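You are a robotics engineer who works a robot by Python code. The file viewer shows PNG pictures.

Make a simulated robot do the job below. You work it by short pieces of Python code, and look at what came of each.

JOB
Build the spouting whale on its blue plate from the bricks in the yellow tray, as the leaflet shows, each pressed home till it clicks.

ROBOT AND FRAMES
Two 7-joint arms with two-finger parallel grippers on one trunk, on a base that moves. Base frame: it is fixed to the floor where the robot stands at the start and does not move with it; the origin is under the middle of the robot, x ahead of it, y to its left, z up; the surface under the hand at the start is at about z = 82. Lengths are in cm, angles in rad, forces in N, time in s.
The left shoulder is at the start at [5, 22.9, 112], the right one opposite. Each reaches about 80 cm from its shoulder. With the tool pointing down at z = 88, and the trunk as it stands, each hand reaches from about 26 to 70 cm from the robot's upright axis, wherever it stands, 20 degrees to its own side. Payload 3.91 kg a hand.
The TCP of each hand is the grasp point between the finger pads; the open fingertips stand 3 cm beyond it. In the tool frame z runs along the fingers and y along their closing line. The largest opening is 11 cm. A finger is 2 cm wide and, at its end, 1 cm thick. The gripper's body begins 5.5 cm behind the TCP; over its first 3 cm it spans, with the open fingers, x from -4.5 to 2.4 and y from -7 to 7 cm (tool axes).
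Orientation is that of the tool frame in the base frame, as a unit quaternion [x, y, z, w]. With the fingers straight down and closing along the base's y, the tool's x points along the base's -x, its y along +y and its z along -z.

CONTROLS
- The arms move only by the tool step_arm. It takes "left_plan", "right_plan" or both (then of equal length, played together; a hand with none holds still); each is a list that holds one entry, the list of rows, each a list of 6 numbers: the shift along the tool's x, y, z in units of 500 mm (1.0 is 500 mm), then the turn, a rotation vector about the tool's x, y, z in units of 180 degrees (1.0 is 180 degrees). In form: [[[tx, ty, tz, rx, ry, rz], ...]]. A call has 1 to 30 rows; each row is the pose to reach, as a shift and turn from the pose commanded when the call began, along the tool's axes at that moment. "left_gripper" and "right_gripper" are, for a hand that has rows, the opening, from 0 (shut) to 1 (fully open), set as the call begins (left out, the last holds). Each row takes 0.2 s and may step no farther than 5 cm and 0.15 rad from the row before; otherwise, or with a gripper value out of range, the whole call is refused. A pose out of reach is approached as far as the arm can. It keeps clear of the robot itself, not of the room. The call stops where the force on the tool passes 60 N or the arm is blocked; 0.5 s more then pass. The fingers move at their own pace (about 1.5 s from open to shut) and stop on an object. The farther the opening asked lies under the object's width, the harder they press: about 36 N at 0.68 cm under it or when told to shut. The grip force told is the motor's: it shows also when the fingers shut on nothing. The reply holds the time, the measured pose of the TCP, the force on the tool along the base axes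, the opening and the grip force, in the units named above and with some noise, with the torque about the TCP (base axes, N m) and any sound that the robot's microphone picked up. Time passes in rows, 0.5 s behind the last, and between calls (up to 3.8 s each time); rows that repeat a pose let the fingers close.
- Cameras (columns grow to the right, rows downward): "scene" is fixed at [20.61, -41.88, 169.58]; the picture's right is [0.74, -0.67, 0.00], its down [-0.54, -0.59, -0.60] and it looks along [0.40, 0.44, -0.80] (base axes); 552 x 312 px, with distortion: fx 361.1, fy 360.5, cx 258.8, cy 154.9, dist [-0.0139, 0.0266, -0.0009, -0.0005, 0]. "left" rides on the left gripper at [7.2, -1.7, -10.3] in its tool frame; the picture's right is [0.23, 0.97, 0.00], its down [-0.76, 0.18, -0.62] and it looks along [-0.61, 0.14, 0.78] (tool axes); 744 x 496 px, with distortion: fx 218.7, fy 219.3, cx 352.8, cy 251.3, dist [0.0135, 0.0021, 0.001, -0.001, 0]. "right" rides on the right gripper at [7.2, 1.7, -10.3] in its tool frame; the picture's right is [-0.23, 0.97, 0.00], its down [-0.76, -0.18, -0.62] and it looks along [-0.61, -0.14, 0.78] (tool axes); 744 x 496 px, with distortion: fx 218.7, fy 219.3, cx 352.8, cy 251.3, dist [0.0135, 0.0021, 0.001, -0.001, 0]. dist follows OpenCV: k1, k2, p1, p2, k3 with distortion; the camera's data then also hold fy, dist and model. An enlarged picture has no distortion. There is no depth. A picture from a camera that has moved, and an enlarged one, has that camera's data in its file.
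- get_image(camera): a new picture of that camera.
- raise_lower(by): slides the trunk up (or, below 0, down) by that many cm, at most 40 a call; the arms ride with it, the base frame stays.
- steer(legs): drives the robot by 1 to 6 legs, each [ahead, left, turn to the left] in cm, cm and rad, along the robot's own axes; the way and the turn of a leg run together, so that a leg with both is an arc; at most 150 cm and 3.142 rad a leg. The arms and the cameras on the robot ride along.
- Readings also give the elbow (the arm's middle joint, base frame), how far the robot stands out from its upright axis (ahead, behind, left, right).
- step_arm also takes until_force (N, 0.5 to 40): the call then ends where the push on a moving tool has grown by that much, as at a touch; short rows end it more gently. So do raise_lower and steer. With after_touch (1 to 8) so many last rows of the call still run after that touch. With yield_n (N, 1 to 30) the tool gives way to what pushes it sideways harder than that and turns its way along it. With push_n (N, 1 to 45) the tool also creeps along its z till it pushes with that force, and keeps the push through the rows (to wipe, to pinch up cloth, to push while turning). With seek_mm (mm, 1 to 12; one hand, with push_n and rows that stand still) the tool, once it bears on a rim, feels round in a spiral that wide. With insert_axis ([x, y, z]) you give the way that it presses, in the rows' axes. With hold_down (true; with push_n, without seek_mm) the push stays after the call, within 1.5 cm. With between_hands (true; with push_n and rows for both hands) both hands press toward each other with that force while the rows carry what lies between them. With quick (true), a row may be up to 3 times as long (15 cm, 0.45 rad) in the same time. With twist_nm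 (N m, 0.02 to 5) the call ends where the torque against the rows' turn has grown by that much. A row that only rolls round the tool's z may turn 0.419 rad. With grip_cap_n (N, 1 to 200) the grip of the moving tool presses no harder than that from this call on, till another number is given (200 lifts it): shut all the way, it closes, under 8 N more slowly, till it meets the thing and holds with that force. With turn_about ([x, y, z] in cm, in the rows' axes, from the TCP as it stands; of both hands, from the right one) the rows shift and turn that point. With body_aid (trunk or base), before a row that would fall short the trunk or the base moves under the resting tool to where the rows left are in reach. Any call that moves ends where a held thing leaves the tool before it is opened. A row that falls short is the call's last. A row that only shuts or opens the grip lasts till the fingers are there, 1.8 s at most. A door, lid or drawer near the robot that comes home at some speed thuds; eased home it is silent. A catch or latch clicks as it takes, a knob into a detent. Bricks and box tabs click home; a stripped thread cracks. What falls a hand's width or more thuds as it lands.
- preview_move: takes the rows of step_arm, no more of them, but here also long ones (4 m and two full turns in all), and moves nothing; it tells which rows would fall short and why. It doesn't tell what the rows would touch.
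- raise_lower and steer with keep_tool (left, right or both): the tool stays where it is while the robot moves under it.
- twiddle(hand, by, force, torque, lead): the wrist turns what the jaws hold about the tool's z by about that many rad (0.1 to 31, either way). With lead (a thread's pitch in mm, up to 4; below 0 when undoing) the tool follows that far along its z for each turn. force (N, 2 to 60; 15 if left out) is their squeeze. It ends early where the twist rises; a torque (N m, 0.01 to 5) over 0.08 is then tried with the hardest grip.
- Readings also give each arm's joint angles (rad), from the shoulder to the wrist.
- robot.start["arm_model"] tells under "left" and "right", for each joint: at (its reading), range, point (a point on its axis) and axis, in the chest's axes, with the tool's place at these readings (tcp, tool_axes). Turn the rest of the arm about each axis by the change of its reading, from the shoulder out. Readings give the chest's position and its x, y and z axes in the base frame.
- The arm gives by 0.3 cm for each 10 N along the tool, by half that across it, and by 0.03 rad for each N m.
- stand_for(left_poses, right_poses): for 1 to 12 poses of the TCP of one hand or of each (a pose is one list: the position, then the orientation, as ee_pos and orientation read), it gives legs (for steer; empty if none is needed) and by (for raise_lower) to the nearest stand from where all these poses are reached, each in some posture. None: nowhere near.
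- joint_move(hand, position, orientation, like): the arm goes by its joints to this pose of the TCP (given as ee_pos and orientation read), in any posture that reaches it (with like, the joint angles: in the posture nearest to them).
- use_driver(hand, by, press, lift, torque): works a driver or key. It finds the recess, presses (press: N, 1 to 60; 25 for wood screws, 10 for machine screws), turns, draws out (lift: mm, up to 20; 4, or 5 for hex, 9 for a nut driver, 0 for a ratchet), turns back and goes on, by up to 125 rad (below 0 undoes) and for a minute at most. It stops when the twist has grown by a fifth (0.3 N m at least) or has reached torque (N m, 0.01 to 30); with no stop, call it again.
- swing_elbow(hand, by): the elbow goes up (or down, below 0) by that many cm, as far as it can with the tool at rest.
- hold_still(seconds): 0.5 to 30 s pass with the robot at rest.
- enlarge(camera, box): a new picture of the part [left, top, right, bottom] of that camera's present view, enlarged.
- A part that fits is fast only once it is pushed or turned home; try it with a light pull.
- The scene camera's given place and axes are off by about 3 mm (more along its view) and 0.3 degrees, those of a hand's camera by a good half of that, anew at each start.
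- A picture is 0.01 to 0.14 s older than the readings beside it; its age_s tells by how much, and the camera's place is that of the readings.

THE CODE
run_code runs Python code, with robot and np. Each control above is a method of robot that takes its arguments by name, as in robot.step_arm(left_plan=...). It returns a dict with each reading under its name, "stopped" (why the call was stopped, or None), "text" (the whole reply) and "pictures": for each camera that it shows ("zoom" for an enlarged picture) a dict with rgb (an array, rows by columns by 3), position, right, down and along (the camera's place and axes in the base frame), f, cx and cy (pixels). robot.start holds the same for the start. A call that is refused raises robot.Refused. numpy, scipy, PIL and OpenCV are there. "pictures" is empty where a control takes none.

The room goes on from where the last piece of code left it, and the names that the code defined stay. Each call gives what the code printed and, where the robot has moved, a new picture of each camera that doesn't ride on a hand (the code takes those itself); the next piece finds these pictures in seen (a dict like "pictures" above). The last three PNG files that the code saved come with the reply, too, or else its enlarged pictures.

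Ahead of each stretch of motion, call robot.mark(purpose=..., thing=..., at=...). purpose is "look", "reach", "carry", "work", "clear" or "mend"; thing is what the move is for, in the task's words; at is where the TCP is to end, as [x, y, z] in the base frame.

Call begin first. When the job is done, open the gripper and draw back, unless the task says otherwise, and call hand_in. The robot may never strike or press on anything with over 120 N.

Request:
begin()

```text
The code runs in /workdir/runs/start0.
clock: 0.0
left_ee_pos: [49.08, 18.08, 107.54]
left_orientation: [0.0, 1.0, 0.0, -0.002]
left_contact_force: [0.0, 0.5, -0.5]
left_torque: [-0.01, 0.03, -0.02]
left_width: 11.0
left_grasp_force: 0.1
left_joint angles: [1.698, 0.628, -1.292, 1.536, -1.473, 1.927, -2.201]
left_elbow: [31.04, 39.38, 115.93]
right_ee_pos: [37.04, -19.22, 112.85]
right_orientation: [0.0, 1.0, 0.001, 0.0]
right_contact_force: [-0.3, 0.9, -0.4]
right_torque: [0.0, -0.02, 0.0]
right_width: 11.0
right_grasp_force: 0.0
right_joint angles: [1.824, 0.81, -1.197, 1.939, -1.175, 2.011, -1.89]
right_elbow: [27.02, -43.92, 118.57]
trunk travel left (down, up): [-34.0, 16.3]
robot x, y, heading: [0.23, 0.1, -0.002]
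stands out: [53.8, 29.5, 46.5, 50.9]
chest position: [0.07, -0.01, 112.02]
chest axes: [[1.0, 0.0, 0.0], [0.0, 1.0, 0.0], [0.0, 0.0, 1.0]]
at 0 s; pictures: scene
```

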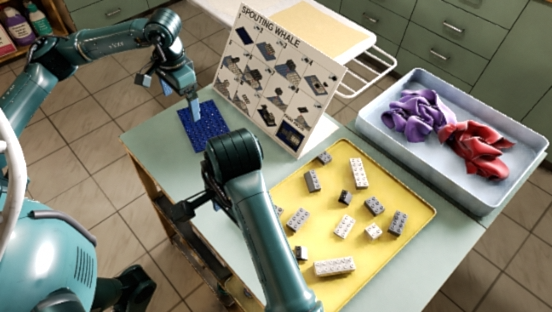

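```python
from PIL import Image
import cv2
def save(p,name,scale=1):
    im=Image.fromarray(p['rgb'])
    if scale!=1: im=im.resize((int(im.width*scale),int(im.height*scale)),Image.LANCZOS)
    im.save(name)
print(robot.start.keys())
r=robot.enlarge(camera='scene',box=[205,0,355,165])
z=r['pictures']['zoom']; print({k:v for k,v in z.items() if k!='rgb'}, z['rgb'].shape)
save(z,'a.png')
L=robot.get_image(camera='left')['pictures']['left']; save(L,'l.png',1.5)
R=robot.get_image(camera='right')['pictures']['right']; save(R,'r.png',1.5)
print({k:v for k,v in L.items() if k!='rgb'})
print({k:v for k,v in R.items() if k!='rgb'})
```

```text
dict_keys(['stopped', 'text', 'clock', 'left_ee_pos', 'left_orientation', 'left_contact_force', 'left_torque', 'left_width', 'left_grasp_force', 'left_joint angles', 'left_elbow', 'right_ee_pos', 'right_orientation', 'right_contact_force', 'right_torque', 'right_width', 'right_grasp_force', 'right_joint angles', 'right_elbow', 'trunk travel left (down, up)', 'robot x, y, heading', 'stands out', 'chest position', 'chest axes', 'pictures', 'arm_model'])
{'position': array([ 20.61, -41.88, 169.58]), 'right': array([ 0.7419, -0.6705,  0.    ]), 'down': array([-0.5373, -0.5946, -0.5982]), 'along': array([ 0.4011,  0.4438, -0.8014]), 'f': 686.6, 'cx': 235.5, 'cy': 295.1, 'age_s': 0.115} (315, 552, 3)
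{'position': array([ 41.78,  16.44, 118.02]), 'right': array([-2.272e-01,  9.739e-01,  3.000e-04]), 'down': array([0.7619, 0.1775, 0.6229]), 'along': array([ 0.6066,  0.1418, -0.7823]), 'f': 218.7, 'cx': 352.8, 'cy': 251.3, 'fy': 219.3, 'dist': array([ 0.0135,  0.0021,  0.001 , -0.001 ,  0.    ]), 'model': 'radial', 'age_s': 0.018}
{'position': array([ 29.62, -17.54, 123.23]), 'right': array([ 0.227 ,  0.9739, -0.    ]), 'down': array([ 0.7613, -0.1774,  0.6236]), 'along': array([ 0.6073, -0.1416, -0.7818]), 'f': 218.7, 'cx': 352.8, 'cy': 251.3, 'fy': 219.3, 'dist': array([ 0.0135,  0.0021,  0.001 , -0.001 ,  0.    ]), 'model': 'radial', 'age_s': 0.027}
at 0 s; pictures: a.png, l.png, r.png
```

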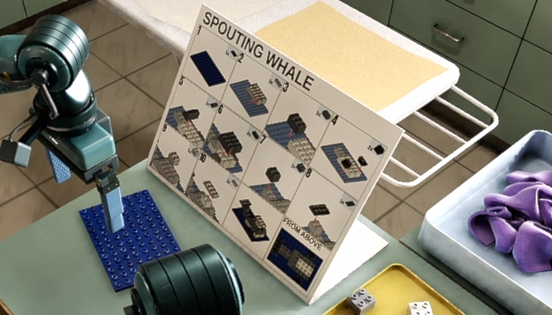

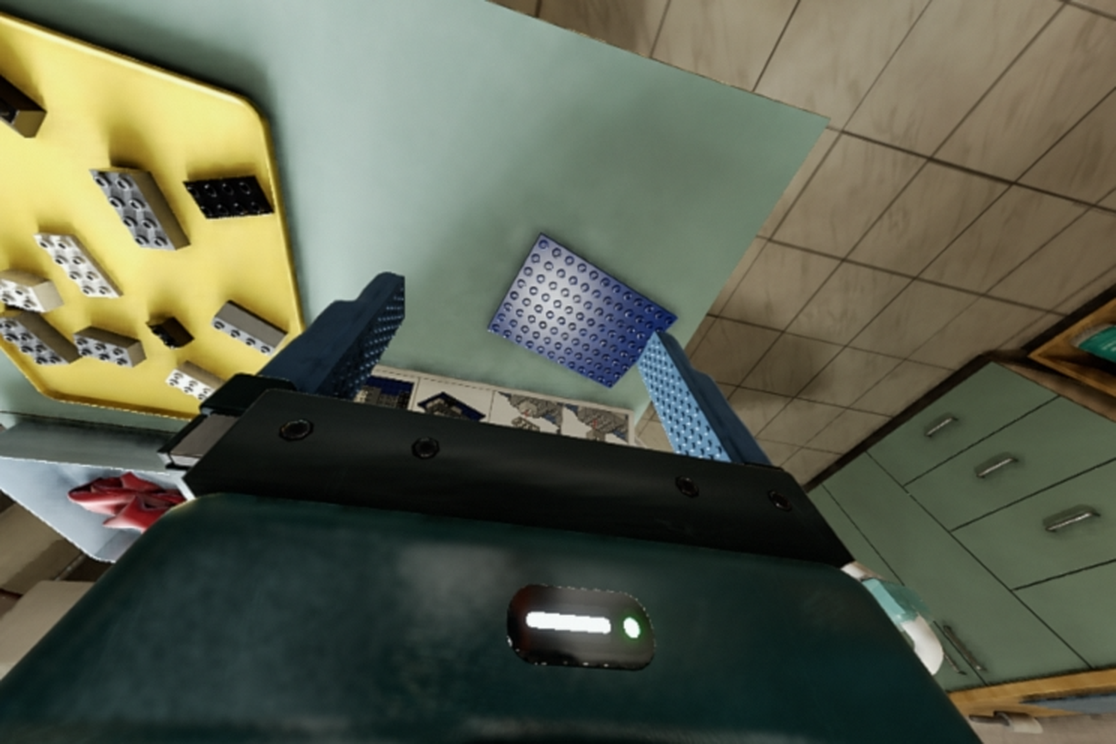

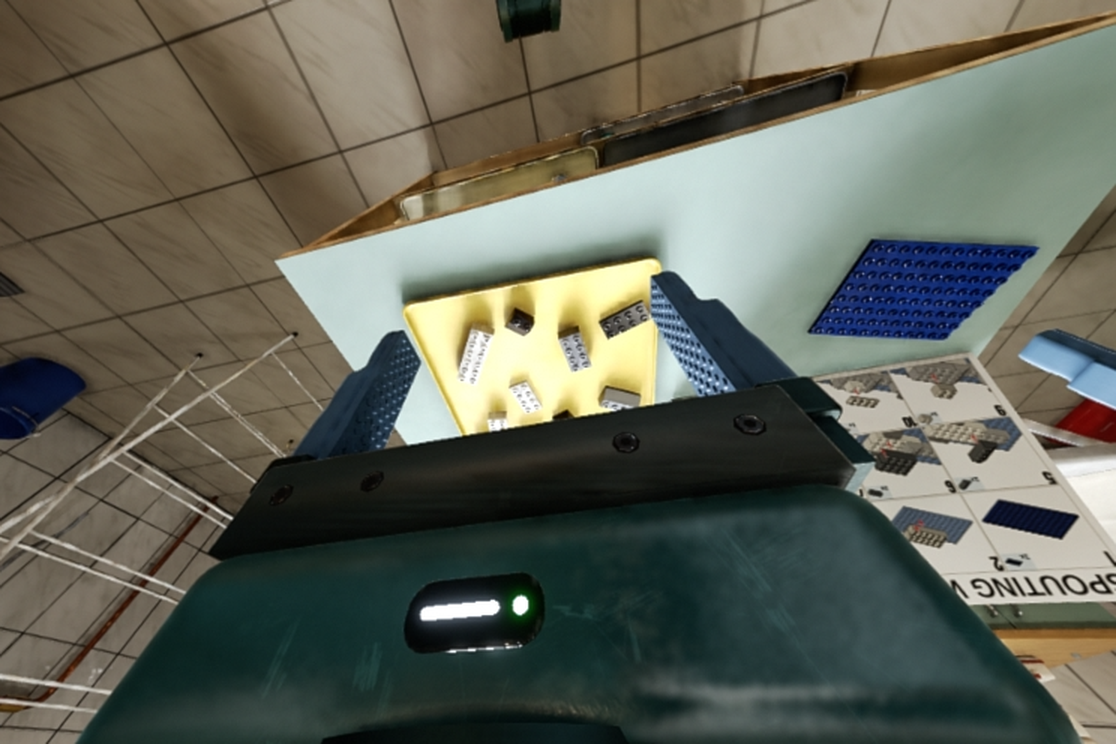

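```python
def ray(p,u,v):
    u=np.asarray(u,float); v=np.asarray(v,float)
    fx=p['f']; fy=p.get('fy',fx)
    if 'dist' in p and p['dist'] is not None:
        K=np.array([[fx,0,p['cx']],[0,fy,p['cy']],[0,0,1]])
        n=cv2.undistortPoints(np.stack([u,v],-1).reshape(-1,1,2),K,np.array(p['dist'])).reshape(-1,2)
        x=n[:,0].reshape(u.shape); y=n[:,1].reshape(u.shape)
    else:
        x=(u-p['cx'])/fx; y=(v-p['cy'])/fy
    return x[...,None]*np.array(p['right'])+y[...,None]*np.array(p['down'])+np.array(p['along'])
def onz(p,u,v,z):
    d=ray(p,u,v); o=np.array(p['position'])
    return o+d*((z-o[2])/d[...,2])[...,None]
def proj(p,X):
    X=np.asarray(X,float)-np.array(p['position'])
    z=X@np.array(p['along']); x=X@np.array(p['right'])/z; y=X@np.array(p['down'])/z
    fx=p['f']; fy=p.get('fy',fx)
    if 'dist' in p and p['dist'] is not None:
        k1,k2,p1,p2,k3=p['dist']; r2=x*x+y*y; k=1+k1*r2+k2*r2*r2+k3*r2**3
        x,y=x*k+2*p1*x*y+p2*(r2+2*x*x), y*k+p1*(r2+2*y*y)+2*p2*x*y
    return np.stack([x*fx+p['cx'],y*fy+p['cy']],-1)
def zoom(cam,box):
    return robot.enlarge(camera=cam,box=[float(b) for b in box])['pictures']['zoom']
S0=robot.get_image(camera='scene')['pictures']['scene']
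print({k:v for k,v in S0.items() if k!='rgb'})
for i,b in enumerate([[215,10,307,62],[265,45,357,97],[210,55,302,107]]):
    z=zoom('scene',b); print(z['f'],z['rgb'].shape); save(z,f'z{i}.png',2)
```

```text
{'position': array([ 20.61, -41.88, 169.58]), 'right': array([ 0.7419, -0.6705,  0.    ]), 'down': array([-0.5373, -0.5946, -0.5982]), 'along': array([ 0.4011,  0.4438, -0.8014]), 'f': 361.1, 'cx': 258.8, 'cy': 154.9, 'fy': 360.5, 'dist': array([-0.0139,  0.0266, -0.0009, -0.0005,  0.    ]), 'model': 'radial', 'age_s': 0.115}
2165.7 (315, 552, 3)
2163.7 (315, 552, 3)
2165.7 (315, 552, 3)
at 0 s; pictures: z0.png, z1.png, z2.png
```

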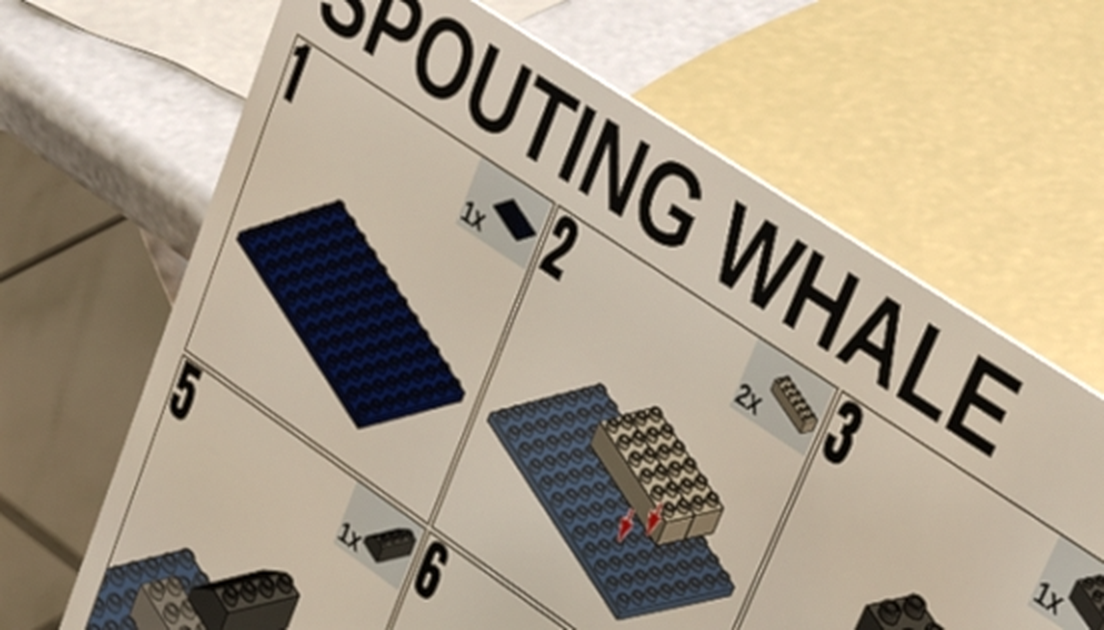

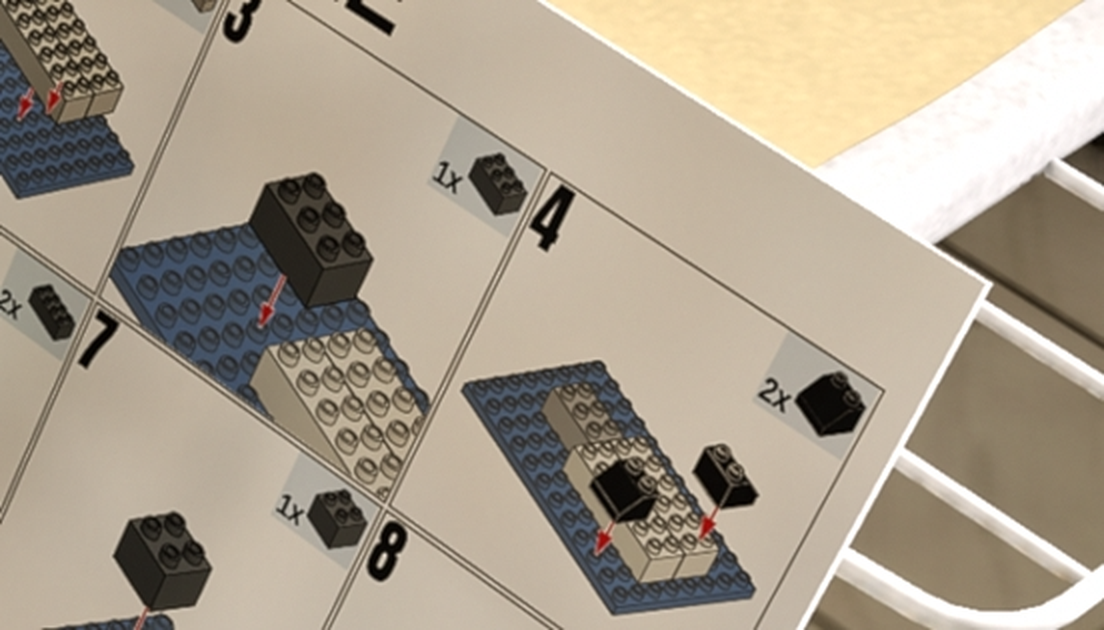

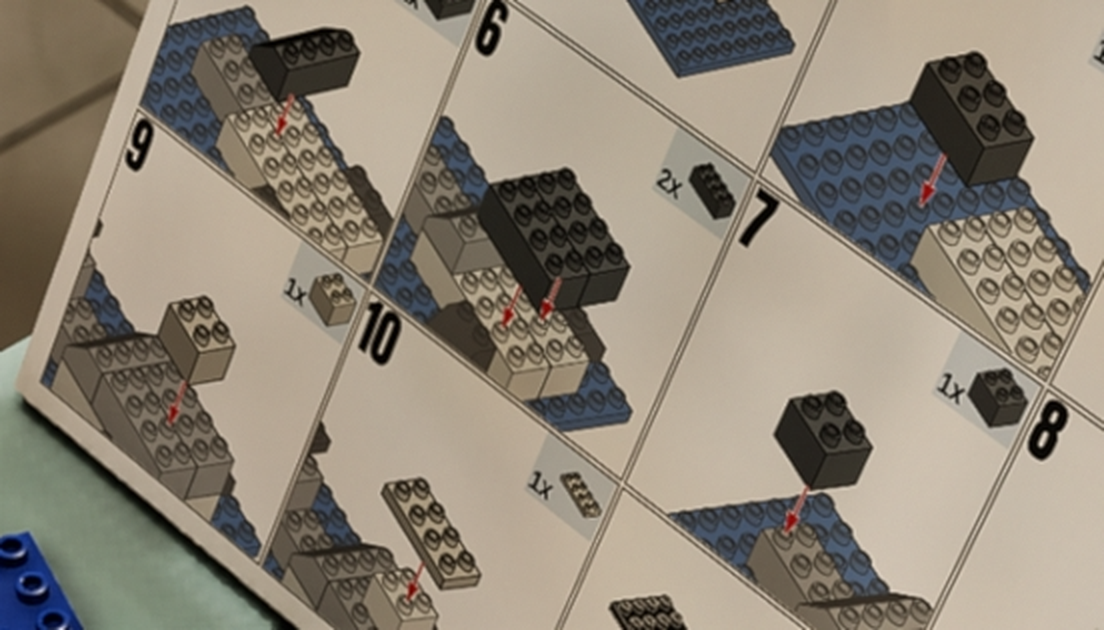

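```python
z=zoom('scene',[205,0,355,165])
c=np.array([(204,3),(405,129),(308,305),(146,172)],float)
d=ray(z,c[:,0],c[:,1])
A=np.stack([d[0],-d[1],d[2]],1); s=np.linalg.solve(A,d[3]); s=np.append(s,1)
o=np.array(z['position'])
k=(82-o[2])/d[3][2]
P=o+d*(s*k)[:,None]; print(P, np.linalg.norm(P[1]-P[0]),np.linalg.norm(P[3]-P[0]), np.dot(P[1]-P[0],P[3]-P[0]))
def mosaic(cam,X,base,bw=92,bh=52,step=0.6,reps=1):
    uv=proj(base,X); u0,v0=uv.reshape(-1,2).min(0); u1,v1=uv.reshape(-1,2).max(0)
    H,W=base['rgb'].shape[:2]
    acc=np.zeros(X.shape[:2]+(3,)); wt=np.zeros(X.shape[:2])
    us=np.linspace(u0+bw*0.3,u1-bw*0.3,max(1,int(np.ceil((u1-u0-0.6*bw)/(bw*step)))+1))
    vs=np.linspace(v0+bh*0.3,v1-bh*0.3,max(1,int(np.ceil((v1-v0-0.6*bh)/(bh*step)))+1))
    for u in us:
        for v in vs:
          for _ in range(reps):
            l=np.clip(u-bw/2,0,W-bw); t=np.clip(v-bh/2,0,H-bh)
            zz=zoom(cam,[l,t,l+bw,t+bh]); m=proj(zz,X).astype(np.float32)
            h,w=zz['rgb'].shape[:2]
            ww=np.clip(np.minimum(np.minimum(m[...,0],w-1-m[...,0]),np.minimum(m[...,1],h-1-m[...,1])),0,40)
            im=cv2.remap(zz['rgb'],m[...,0],m[...,1],cv2.INTER_CUBIC)
            acc+=im*ww[...,None]; wt+=ww
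    return (acc/np.maximum(wt,1e-6)[...,None]).clip(0,255).astype(np.uint8)
Wd=2800; Hd=int(Wd*np.linalg.norm(P[3]-P[0])/np.linalg.norm(P[1]-P[0]))
a,b=np.meshgrid(np.linspace(0,1,Wd),np.linspace(0,1,Hd))
X=P[0]+a[...,None]*(P[1]-P[0])+b[...,None]*(P[3]-P[0])
leafP=P.copy()
leaf=mosaic('scene',X,S0)
Image.fromarray(leaf).resize((1400,Hd//2),Image.LANCZOS).save('leaf.png')
```

```text
[[ 85.99657032  37.98309754 109.5436361 ]
 [ 87.04728399  -2.61499324 108.49579408]
 [ 72.21955099  -2.0067534   80.95215798]
 [ 71.16883733  38.59133738  82.        ]] 40.625200884716556 31.28711413994903 -11.411698275286005
at 0 s; pictures: leaf.png
```

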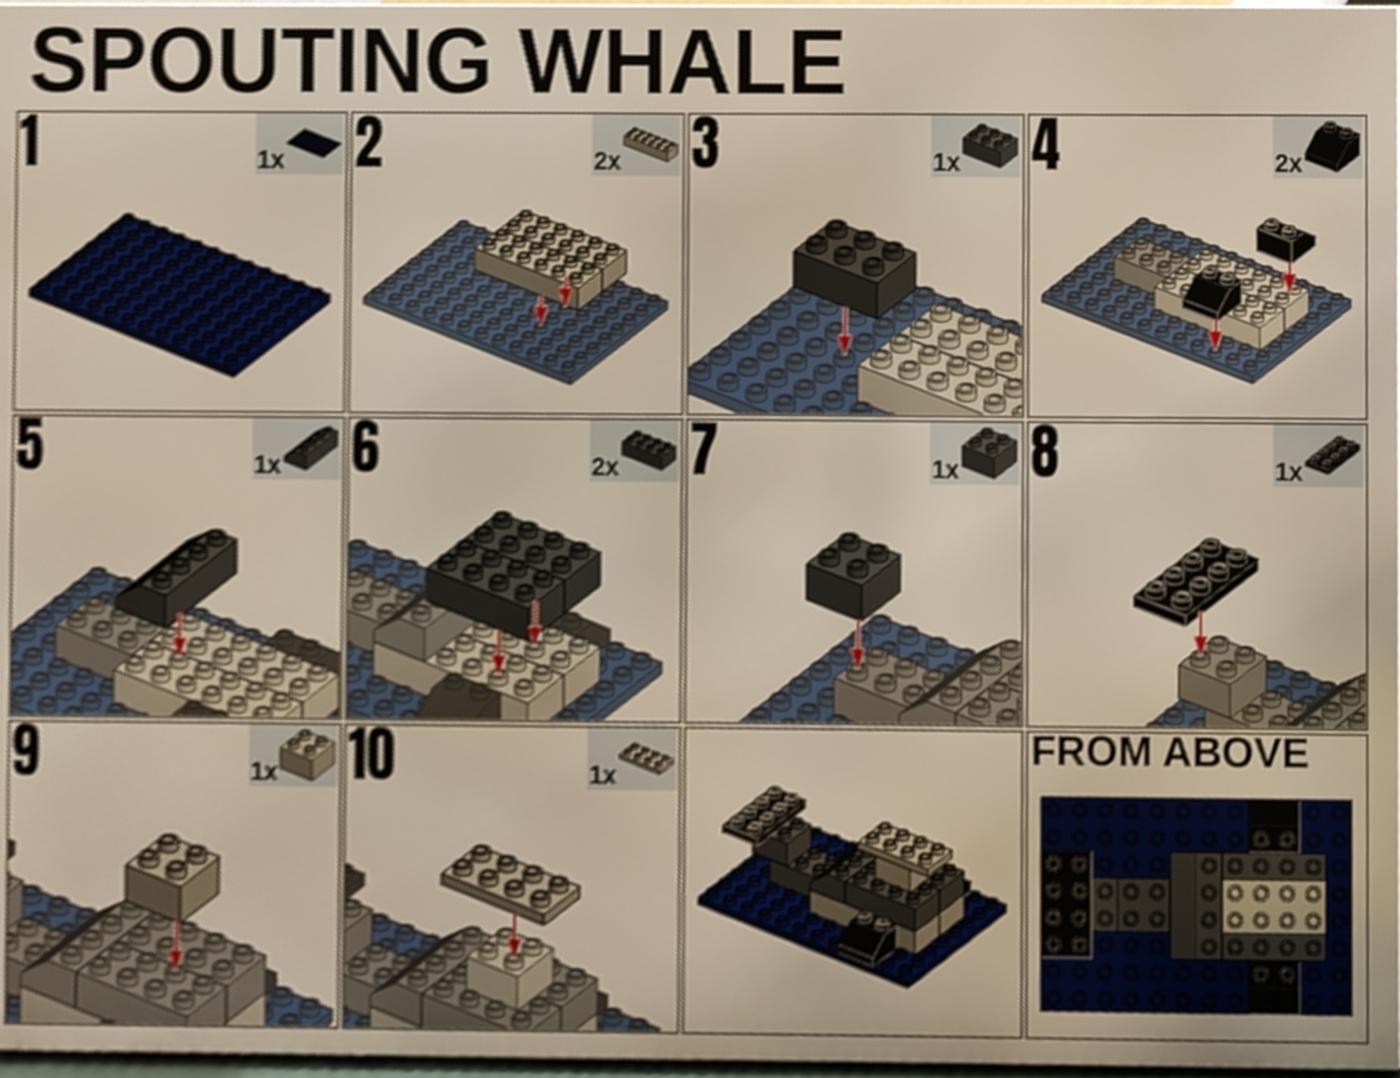

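```python
def gam(im,g=0.6): return (255*(im/255.)**g).astype(np.uint8)
Image.fromarray(gam(leaf[1440:2100,1360:2760])).save('a.png')
Image.fromarray(gam(leaf[820:1480,1360:2760],0.8)).save('b.png')
Image.fromarray(gam(leaf[200:860,1360:2760],0.8)).save('c.png')
```

```text
at 0 s; pictures: a.png, b.png, c.png
```

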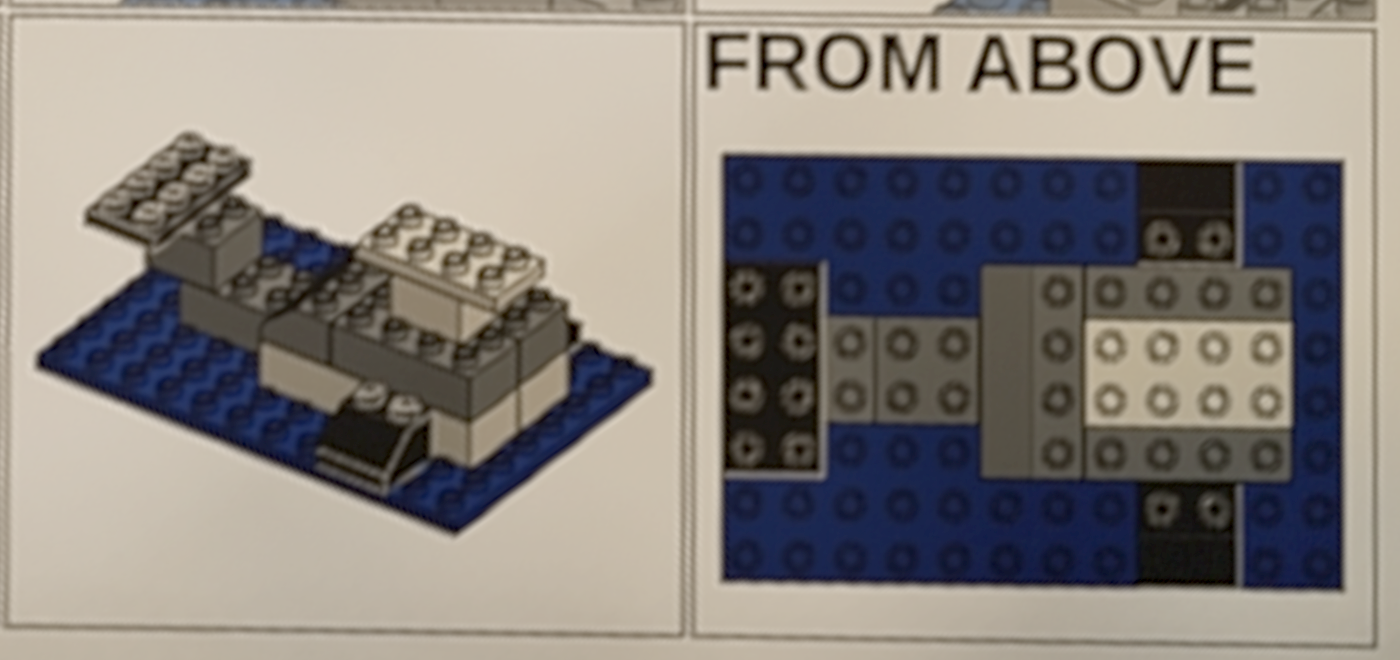

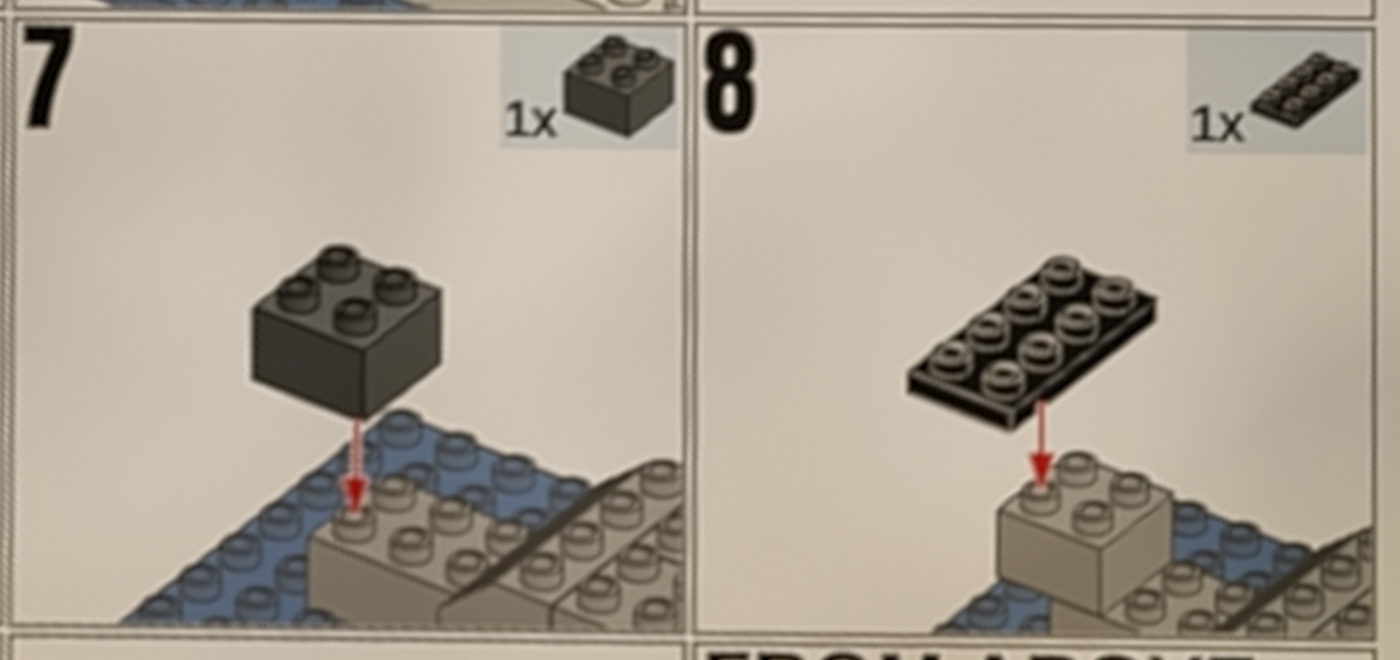

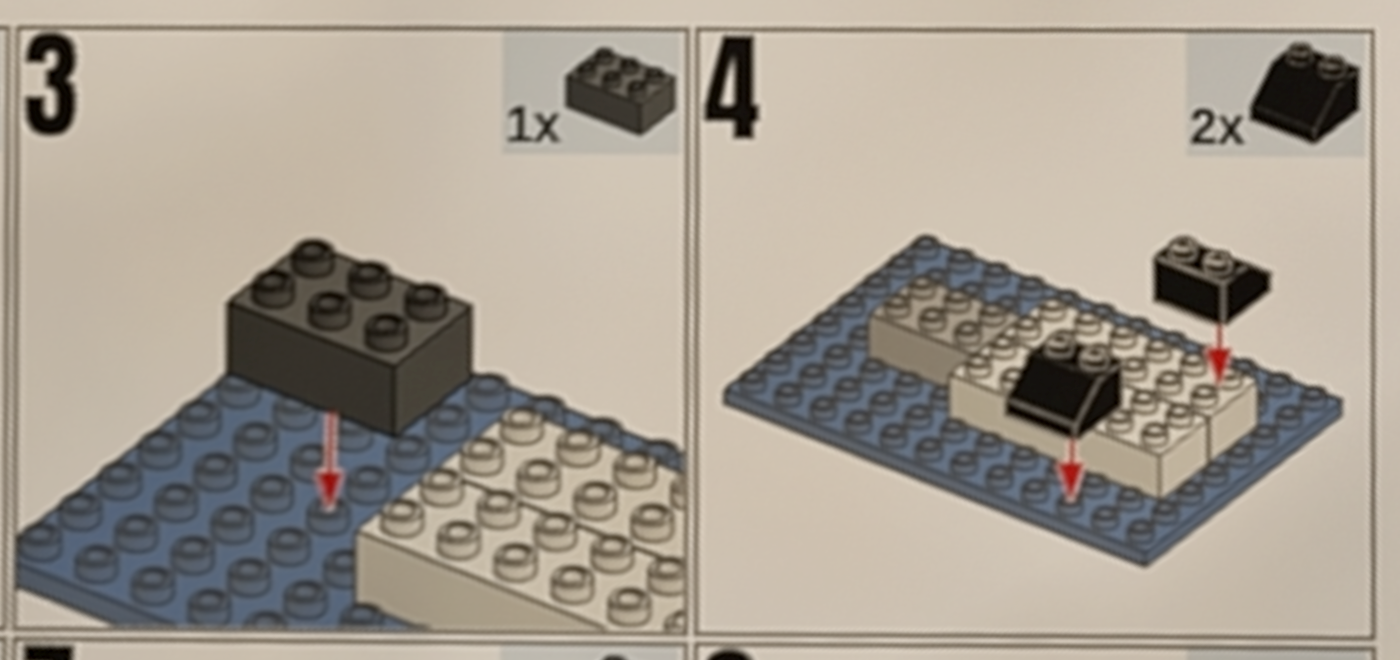

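```python
Image.fromarray(gam(leaf[1440:2100,0:1400],0.8)).save('a.png')
Image.fromarray(gam(leaf[820:1480,0:1400],0.8)).save('b.png')
def topgrid(x0,x1,y0,y1,z,ppc):
    xs=np.arange(x1,x0,-1/ppc); ys=np.arange(y1,y0,-1/ppc)
    Y,Xx=np.meshgrid(ys,xs)
    return np.stack([Xx,Y,np.full_like(Y,z)],-1)
def annotate(im,x0,x1,y0,y1,ppc,step=5):
    im=im.copy()
    for x in np.arange(np.ceil(x0/step)*step,x1,step):
        v=int(round((x1-x)*ppc)); cv2.line(im,(0,v),(12,v),(255,0,0),1); cv2.putText(im,'%g'%x,(14,v+4),0,0.45,(255,0,0),1)
    for y in np.arange(np.ceil(y0/step)*step,y1,step):
        u=int(round((y1-y)*ppc)); cv2.line(im,(u,0),(u,12),(255,0,0),1); cv2.putText(im,'%g'%y,(u-10,26),0,0.45,(255,0,0),1)
    return im
G=topgrid(35,85,-50,0,84,22)
tray=mosaic('scene',G,S0)
Image.fromarray(annotate(tray,35,85,-50,0,22)).save('c.png')
```

```text
at 0 s; pictures: a.png, b.png, c.png
```

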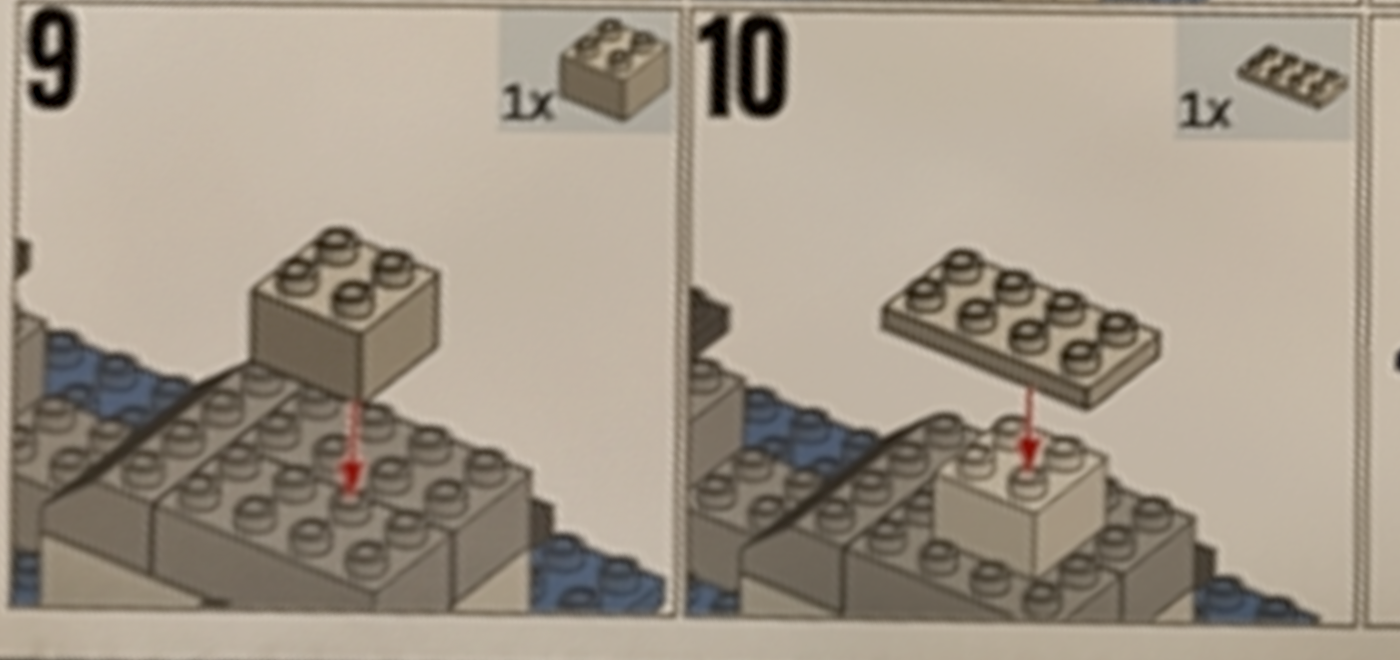

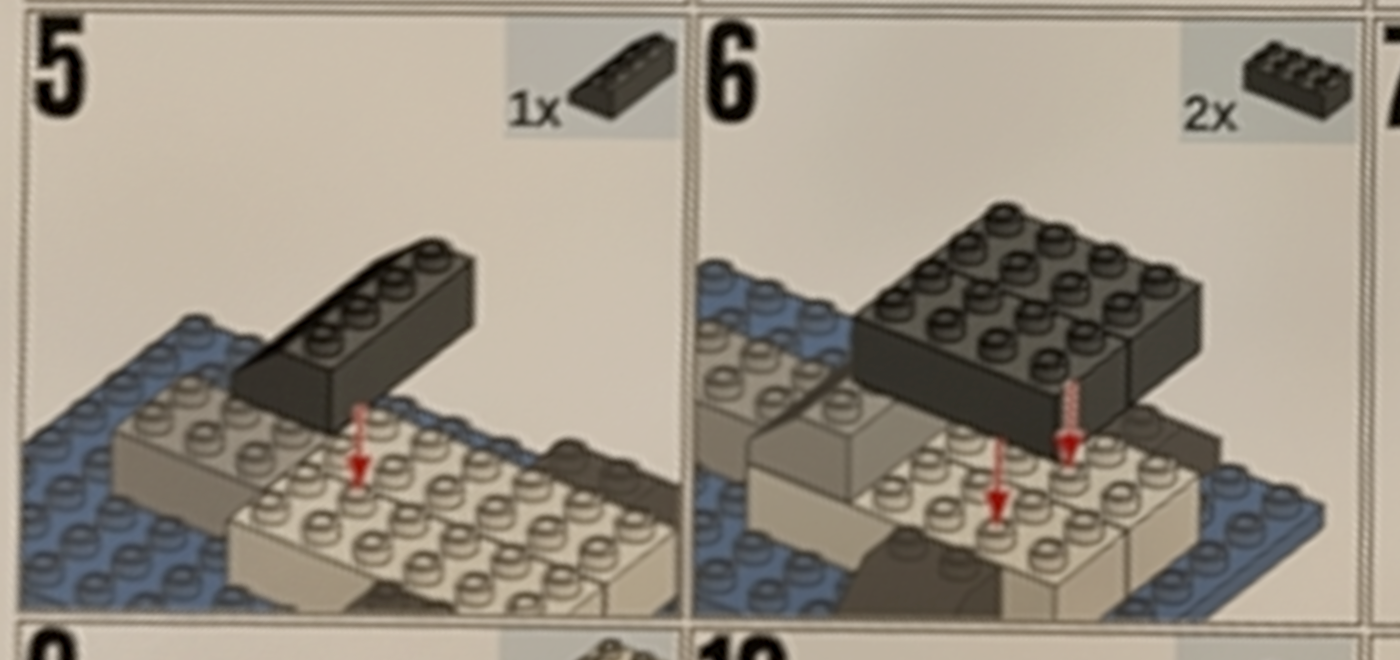

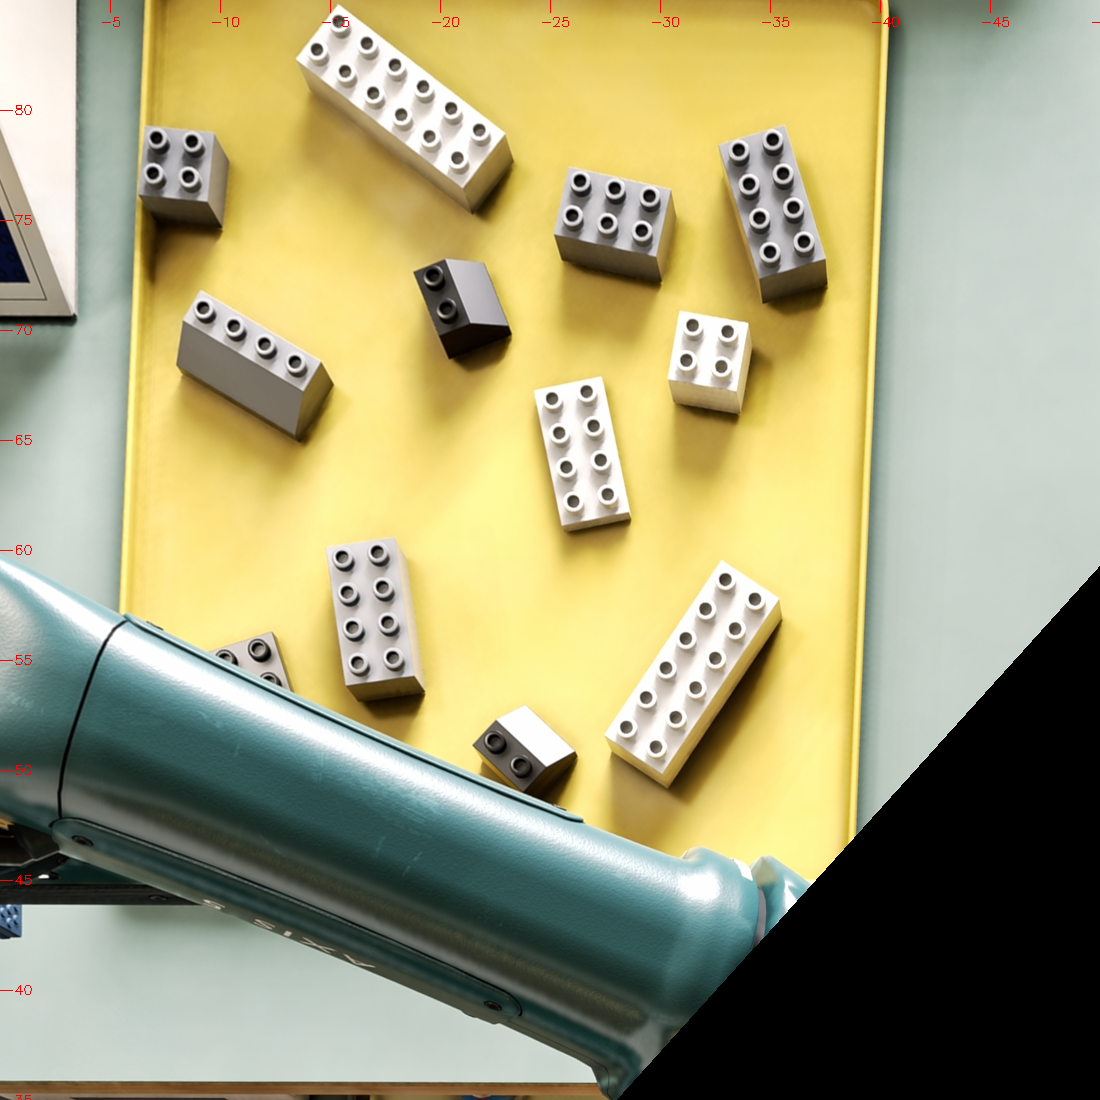

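```python
import pprint
pprint.pprint(robot.start['arm_model'])
G=topgrid(45,75,5,40,82.6,36)
pl=mosaic('scene',G,S0)
Image.fromarray(annotate(gam(pl,0.7),45,75,5,40,36)).save('a.png')
z=zoom('scene',[0,130,300,312]); save(z,'b.png',2)
print('table edge',onz(R,np.array([278,700,1116])/1.5,np.array([260,135,20])/1.5,82))
print('table edge L',onz(L,np.array([490,829,650])/1.5,np.array([0,118,400])/1.5,82))
print('wheel',onz(R,np.array([530])/1.5,np.array([38])/1.5,8))
z=zoom('right',[200,0,600,200]); save(z,'c.png',1.5)
```

```text
{'left': {'at': [1.69855,
                 0.62779,
                 -1.29224,
                 1.53589,
                 -1.47341,
                 1.92632,
                 -2.20103],
          'axis': [[0.0, -1.0, 0.0],
                   [-0.1275, 0.0, 0.9918],
                   [-0.8027, -0.5874, -0.1032],
                   [0.2827, -0.2225, -0.933],
                   [-0.5528, 0.7571, -0.3481],
                   [0.8077, 0.5897, -0.0001],
                   [0.0001, 0.0001, 1.0]],
          'point': [[5.0, 16.46, 0.0],
                    [5.0, 22.9, 0.0],
                    [12.47, 28.36, 0.96],
                    [30.93, 39.55, 3.89],
                    [37.81, 33.51, 7.41],
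                    [49.09, 18.07, 14.51],
                    [49.09, 18.07, 9.01]],
          'range': [[-1.15192, 2.96706],
                    [-0.40143, 2.56563],
                    [-2.56563, 2.56563],
                    [0.03491, 2.51327],
                    [-2.86234, 2.86234],
                    [-2.00713, 2.00713],
                    [-3.00197, 3.00197]],
          'slides': [False, False, False, False, False, False, False],
          'tcp': [49.08, 18.07, -4.49],
          'tool_axes': [[-1.0, -0.0003, 0.0001],
                        [-0.0003, 1.0, -0.0001],
                        [-0.0001, -0.0001, -1.0]]},
 'right': {'at': [1.82474,
                  0.80983,
                  -1.19747,
                  1.93854,
                  -1.17443,
                  2.00992,
                  -1.88932],
           'axis': [[0.0, -1.0, 0.0],
                    [0.2512, 0.0, -0.9679],
                    [0.6675, -0.7242, 0.1732],
                    [-0.4896, -0.2515, 0.8349],
                    [0.2836, 0.8595, 0.4253],
                    [-0.9496, 0.3133, 0.0],
                    [0.0, 0.0001, -1.0]],
           'point': [[5.0, -16.46, 0.0],
                     [5.0, -22.9, 0.0],
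                     [11.21, -29.64, 1.61],
                     [26.81, -44.07, 6.41],
                     [31.18, -36.71, 11.2],
                     [36.97, -19.17, 19.87],
                     [36.97, -19.17, 14.37]],
           'range': [[-1.15192, 2.96706],
                     [-0.40143, 2.56563],
                     [-2.56563, 2.56563],
                     [0.03491, 2.51327],
                     [-2.86234, 2.86234],
                     [-2.00713, 2.00713],
                     [-3.00197, 3.00197]],
           'slides': [False, False, False, False, False, False, False],
           'tcp': [36.97, -19.17, 0.87],
           'tool_axes': [[-1.0, 0.0001, 0.0],
                         [0.0001, 1.0, 0.0001],
                         [0.0, 0.0001, -1.0]]}}
table edge [[ 36.51110083 -51.13037601  82.        ]
 [ 35.26560552  -1.17673364  82.        ]
 [ 35.89790962  30.9057278   82.        ]]
table edge L [[36.31753705 12.28655925 82.        ]
 [36.4633595  41.48450622 82.        ]
 [69.87802086 41.42957381 82.        ]]
wheel [[ 16.09669609 -14.10958246   8.        ]]
at 0 s; pictures: a.png, b.png, c.png
```

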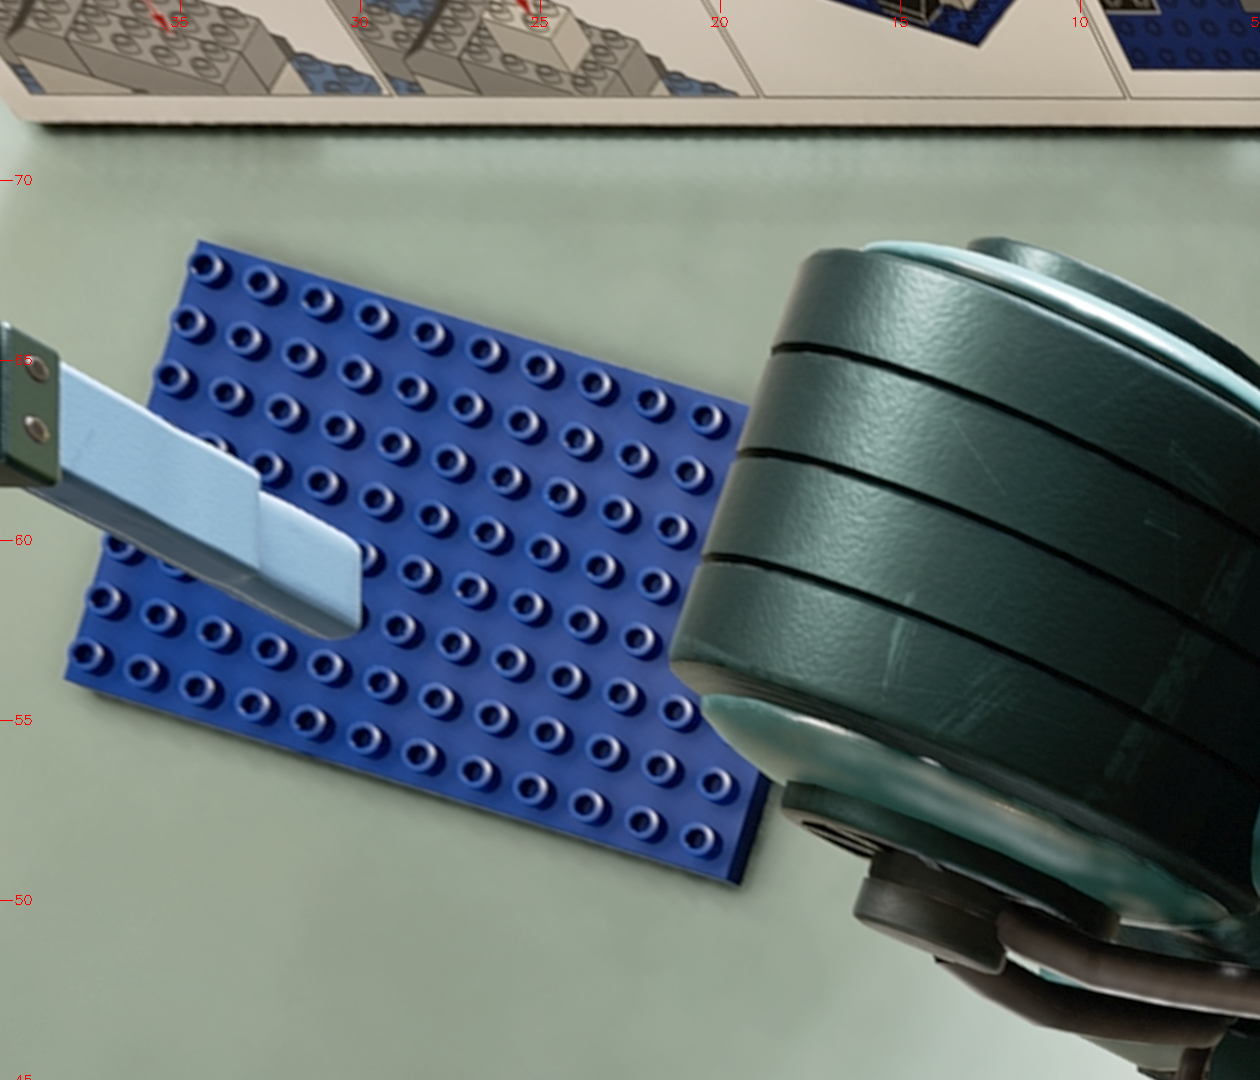

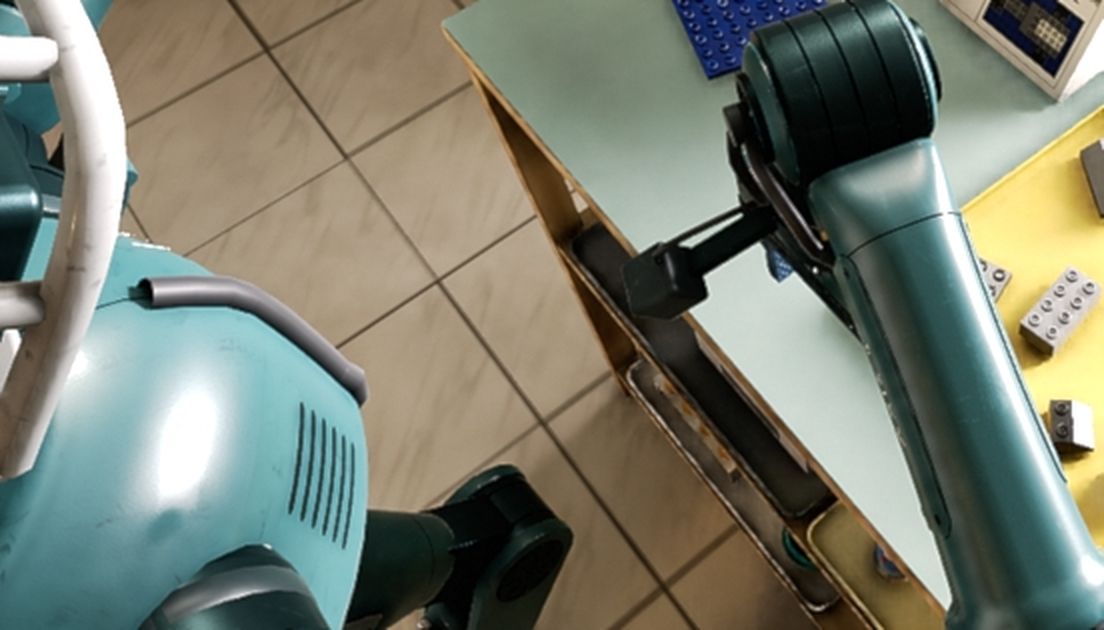

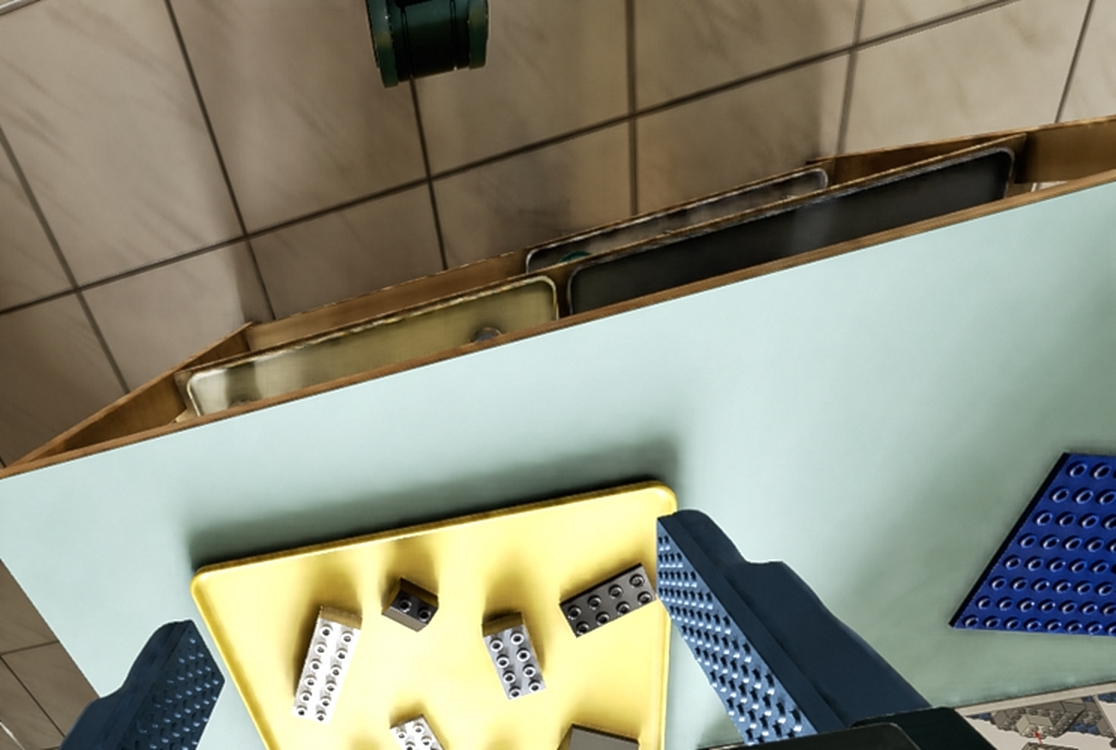

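```python
from scipy.spatial.transform import Rotation as Rot
def tri(obs):
    A=np.zeros((3,3)); b=np.zeros(3); ls=[]
    for p,u,v in obs:
        d=ray(p,u,v); d=d/np.linalg.norm(d); M=np.eye(3)-np.outer(d,d); A+=M; b+=M@np.array(p['position']); ls.append((M,np.array(p['position'])))
    X=np.linalg.solve(A,b); return X,[round(float(np.linalg.norm(M@(X-o))),3) for M,o in ls]
zs=zoom('scene',[0,130,300,312]); zr=zoom('right',[200,0,600,200])
print(tri([(zs,535/2,495/2),(zr,435/1.5,76/1.5)]))
def Rdown(yaw):  # yaw about base z; yaw=0: closing along y, camera toward robot
    return Rot.from_euler('z',yaw)*Rot.from_quat([0,1,0,0])
def pose(x,y,z,yawdeg): return [x,y,z]+list(Rdown(np.radians(yawdeg)).as_quat())
ps=[pose(80,-18.5,86,-38),pose(75.5,-35,86,17),pose(77,-8.5,86,-5),pose(51,-24,86,50),pose(58,23,86,-17),pose(62,34.5,90,73),pose(53,24,86,-17),pose(63,21,86,-17)]
print(robot.stand_for(right_poses=ps))
print(robot.stand_for(left_poses=ps))
save(zoom('scene',[0,0,276,156]),'a.png',2)
save(zoom('scene',[20,230,165,312]),'b.png',2)
```

```text
(array([ 24.06884624, -16.03872071, 110.55642791]), [4.15, 4.15])
{'stopped': None, 'text': 'legs: None\nby: None', 'legs': None, 'by': None, 'pictures': {}}
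{'stopped': None, 'text': 'legs: None\nby: None', 'legs': None, 'by': None, 'pictures': {}}
at 0 s; pictures: scene, a.png, b.png
```

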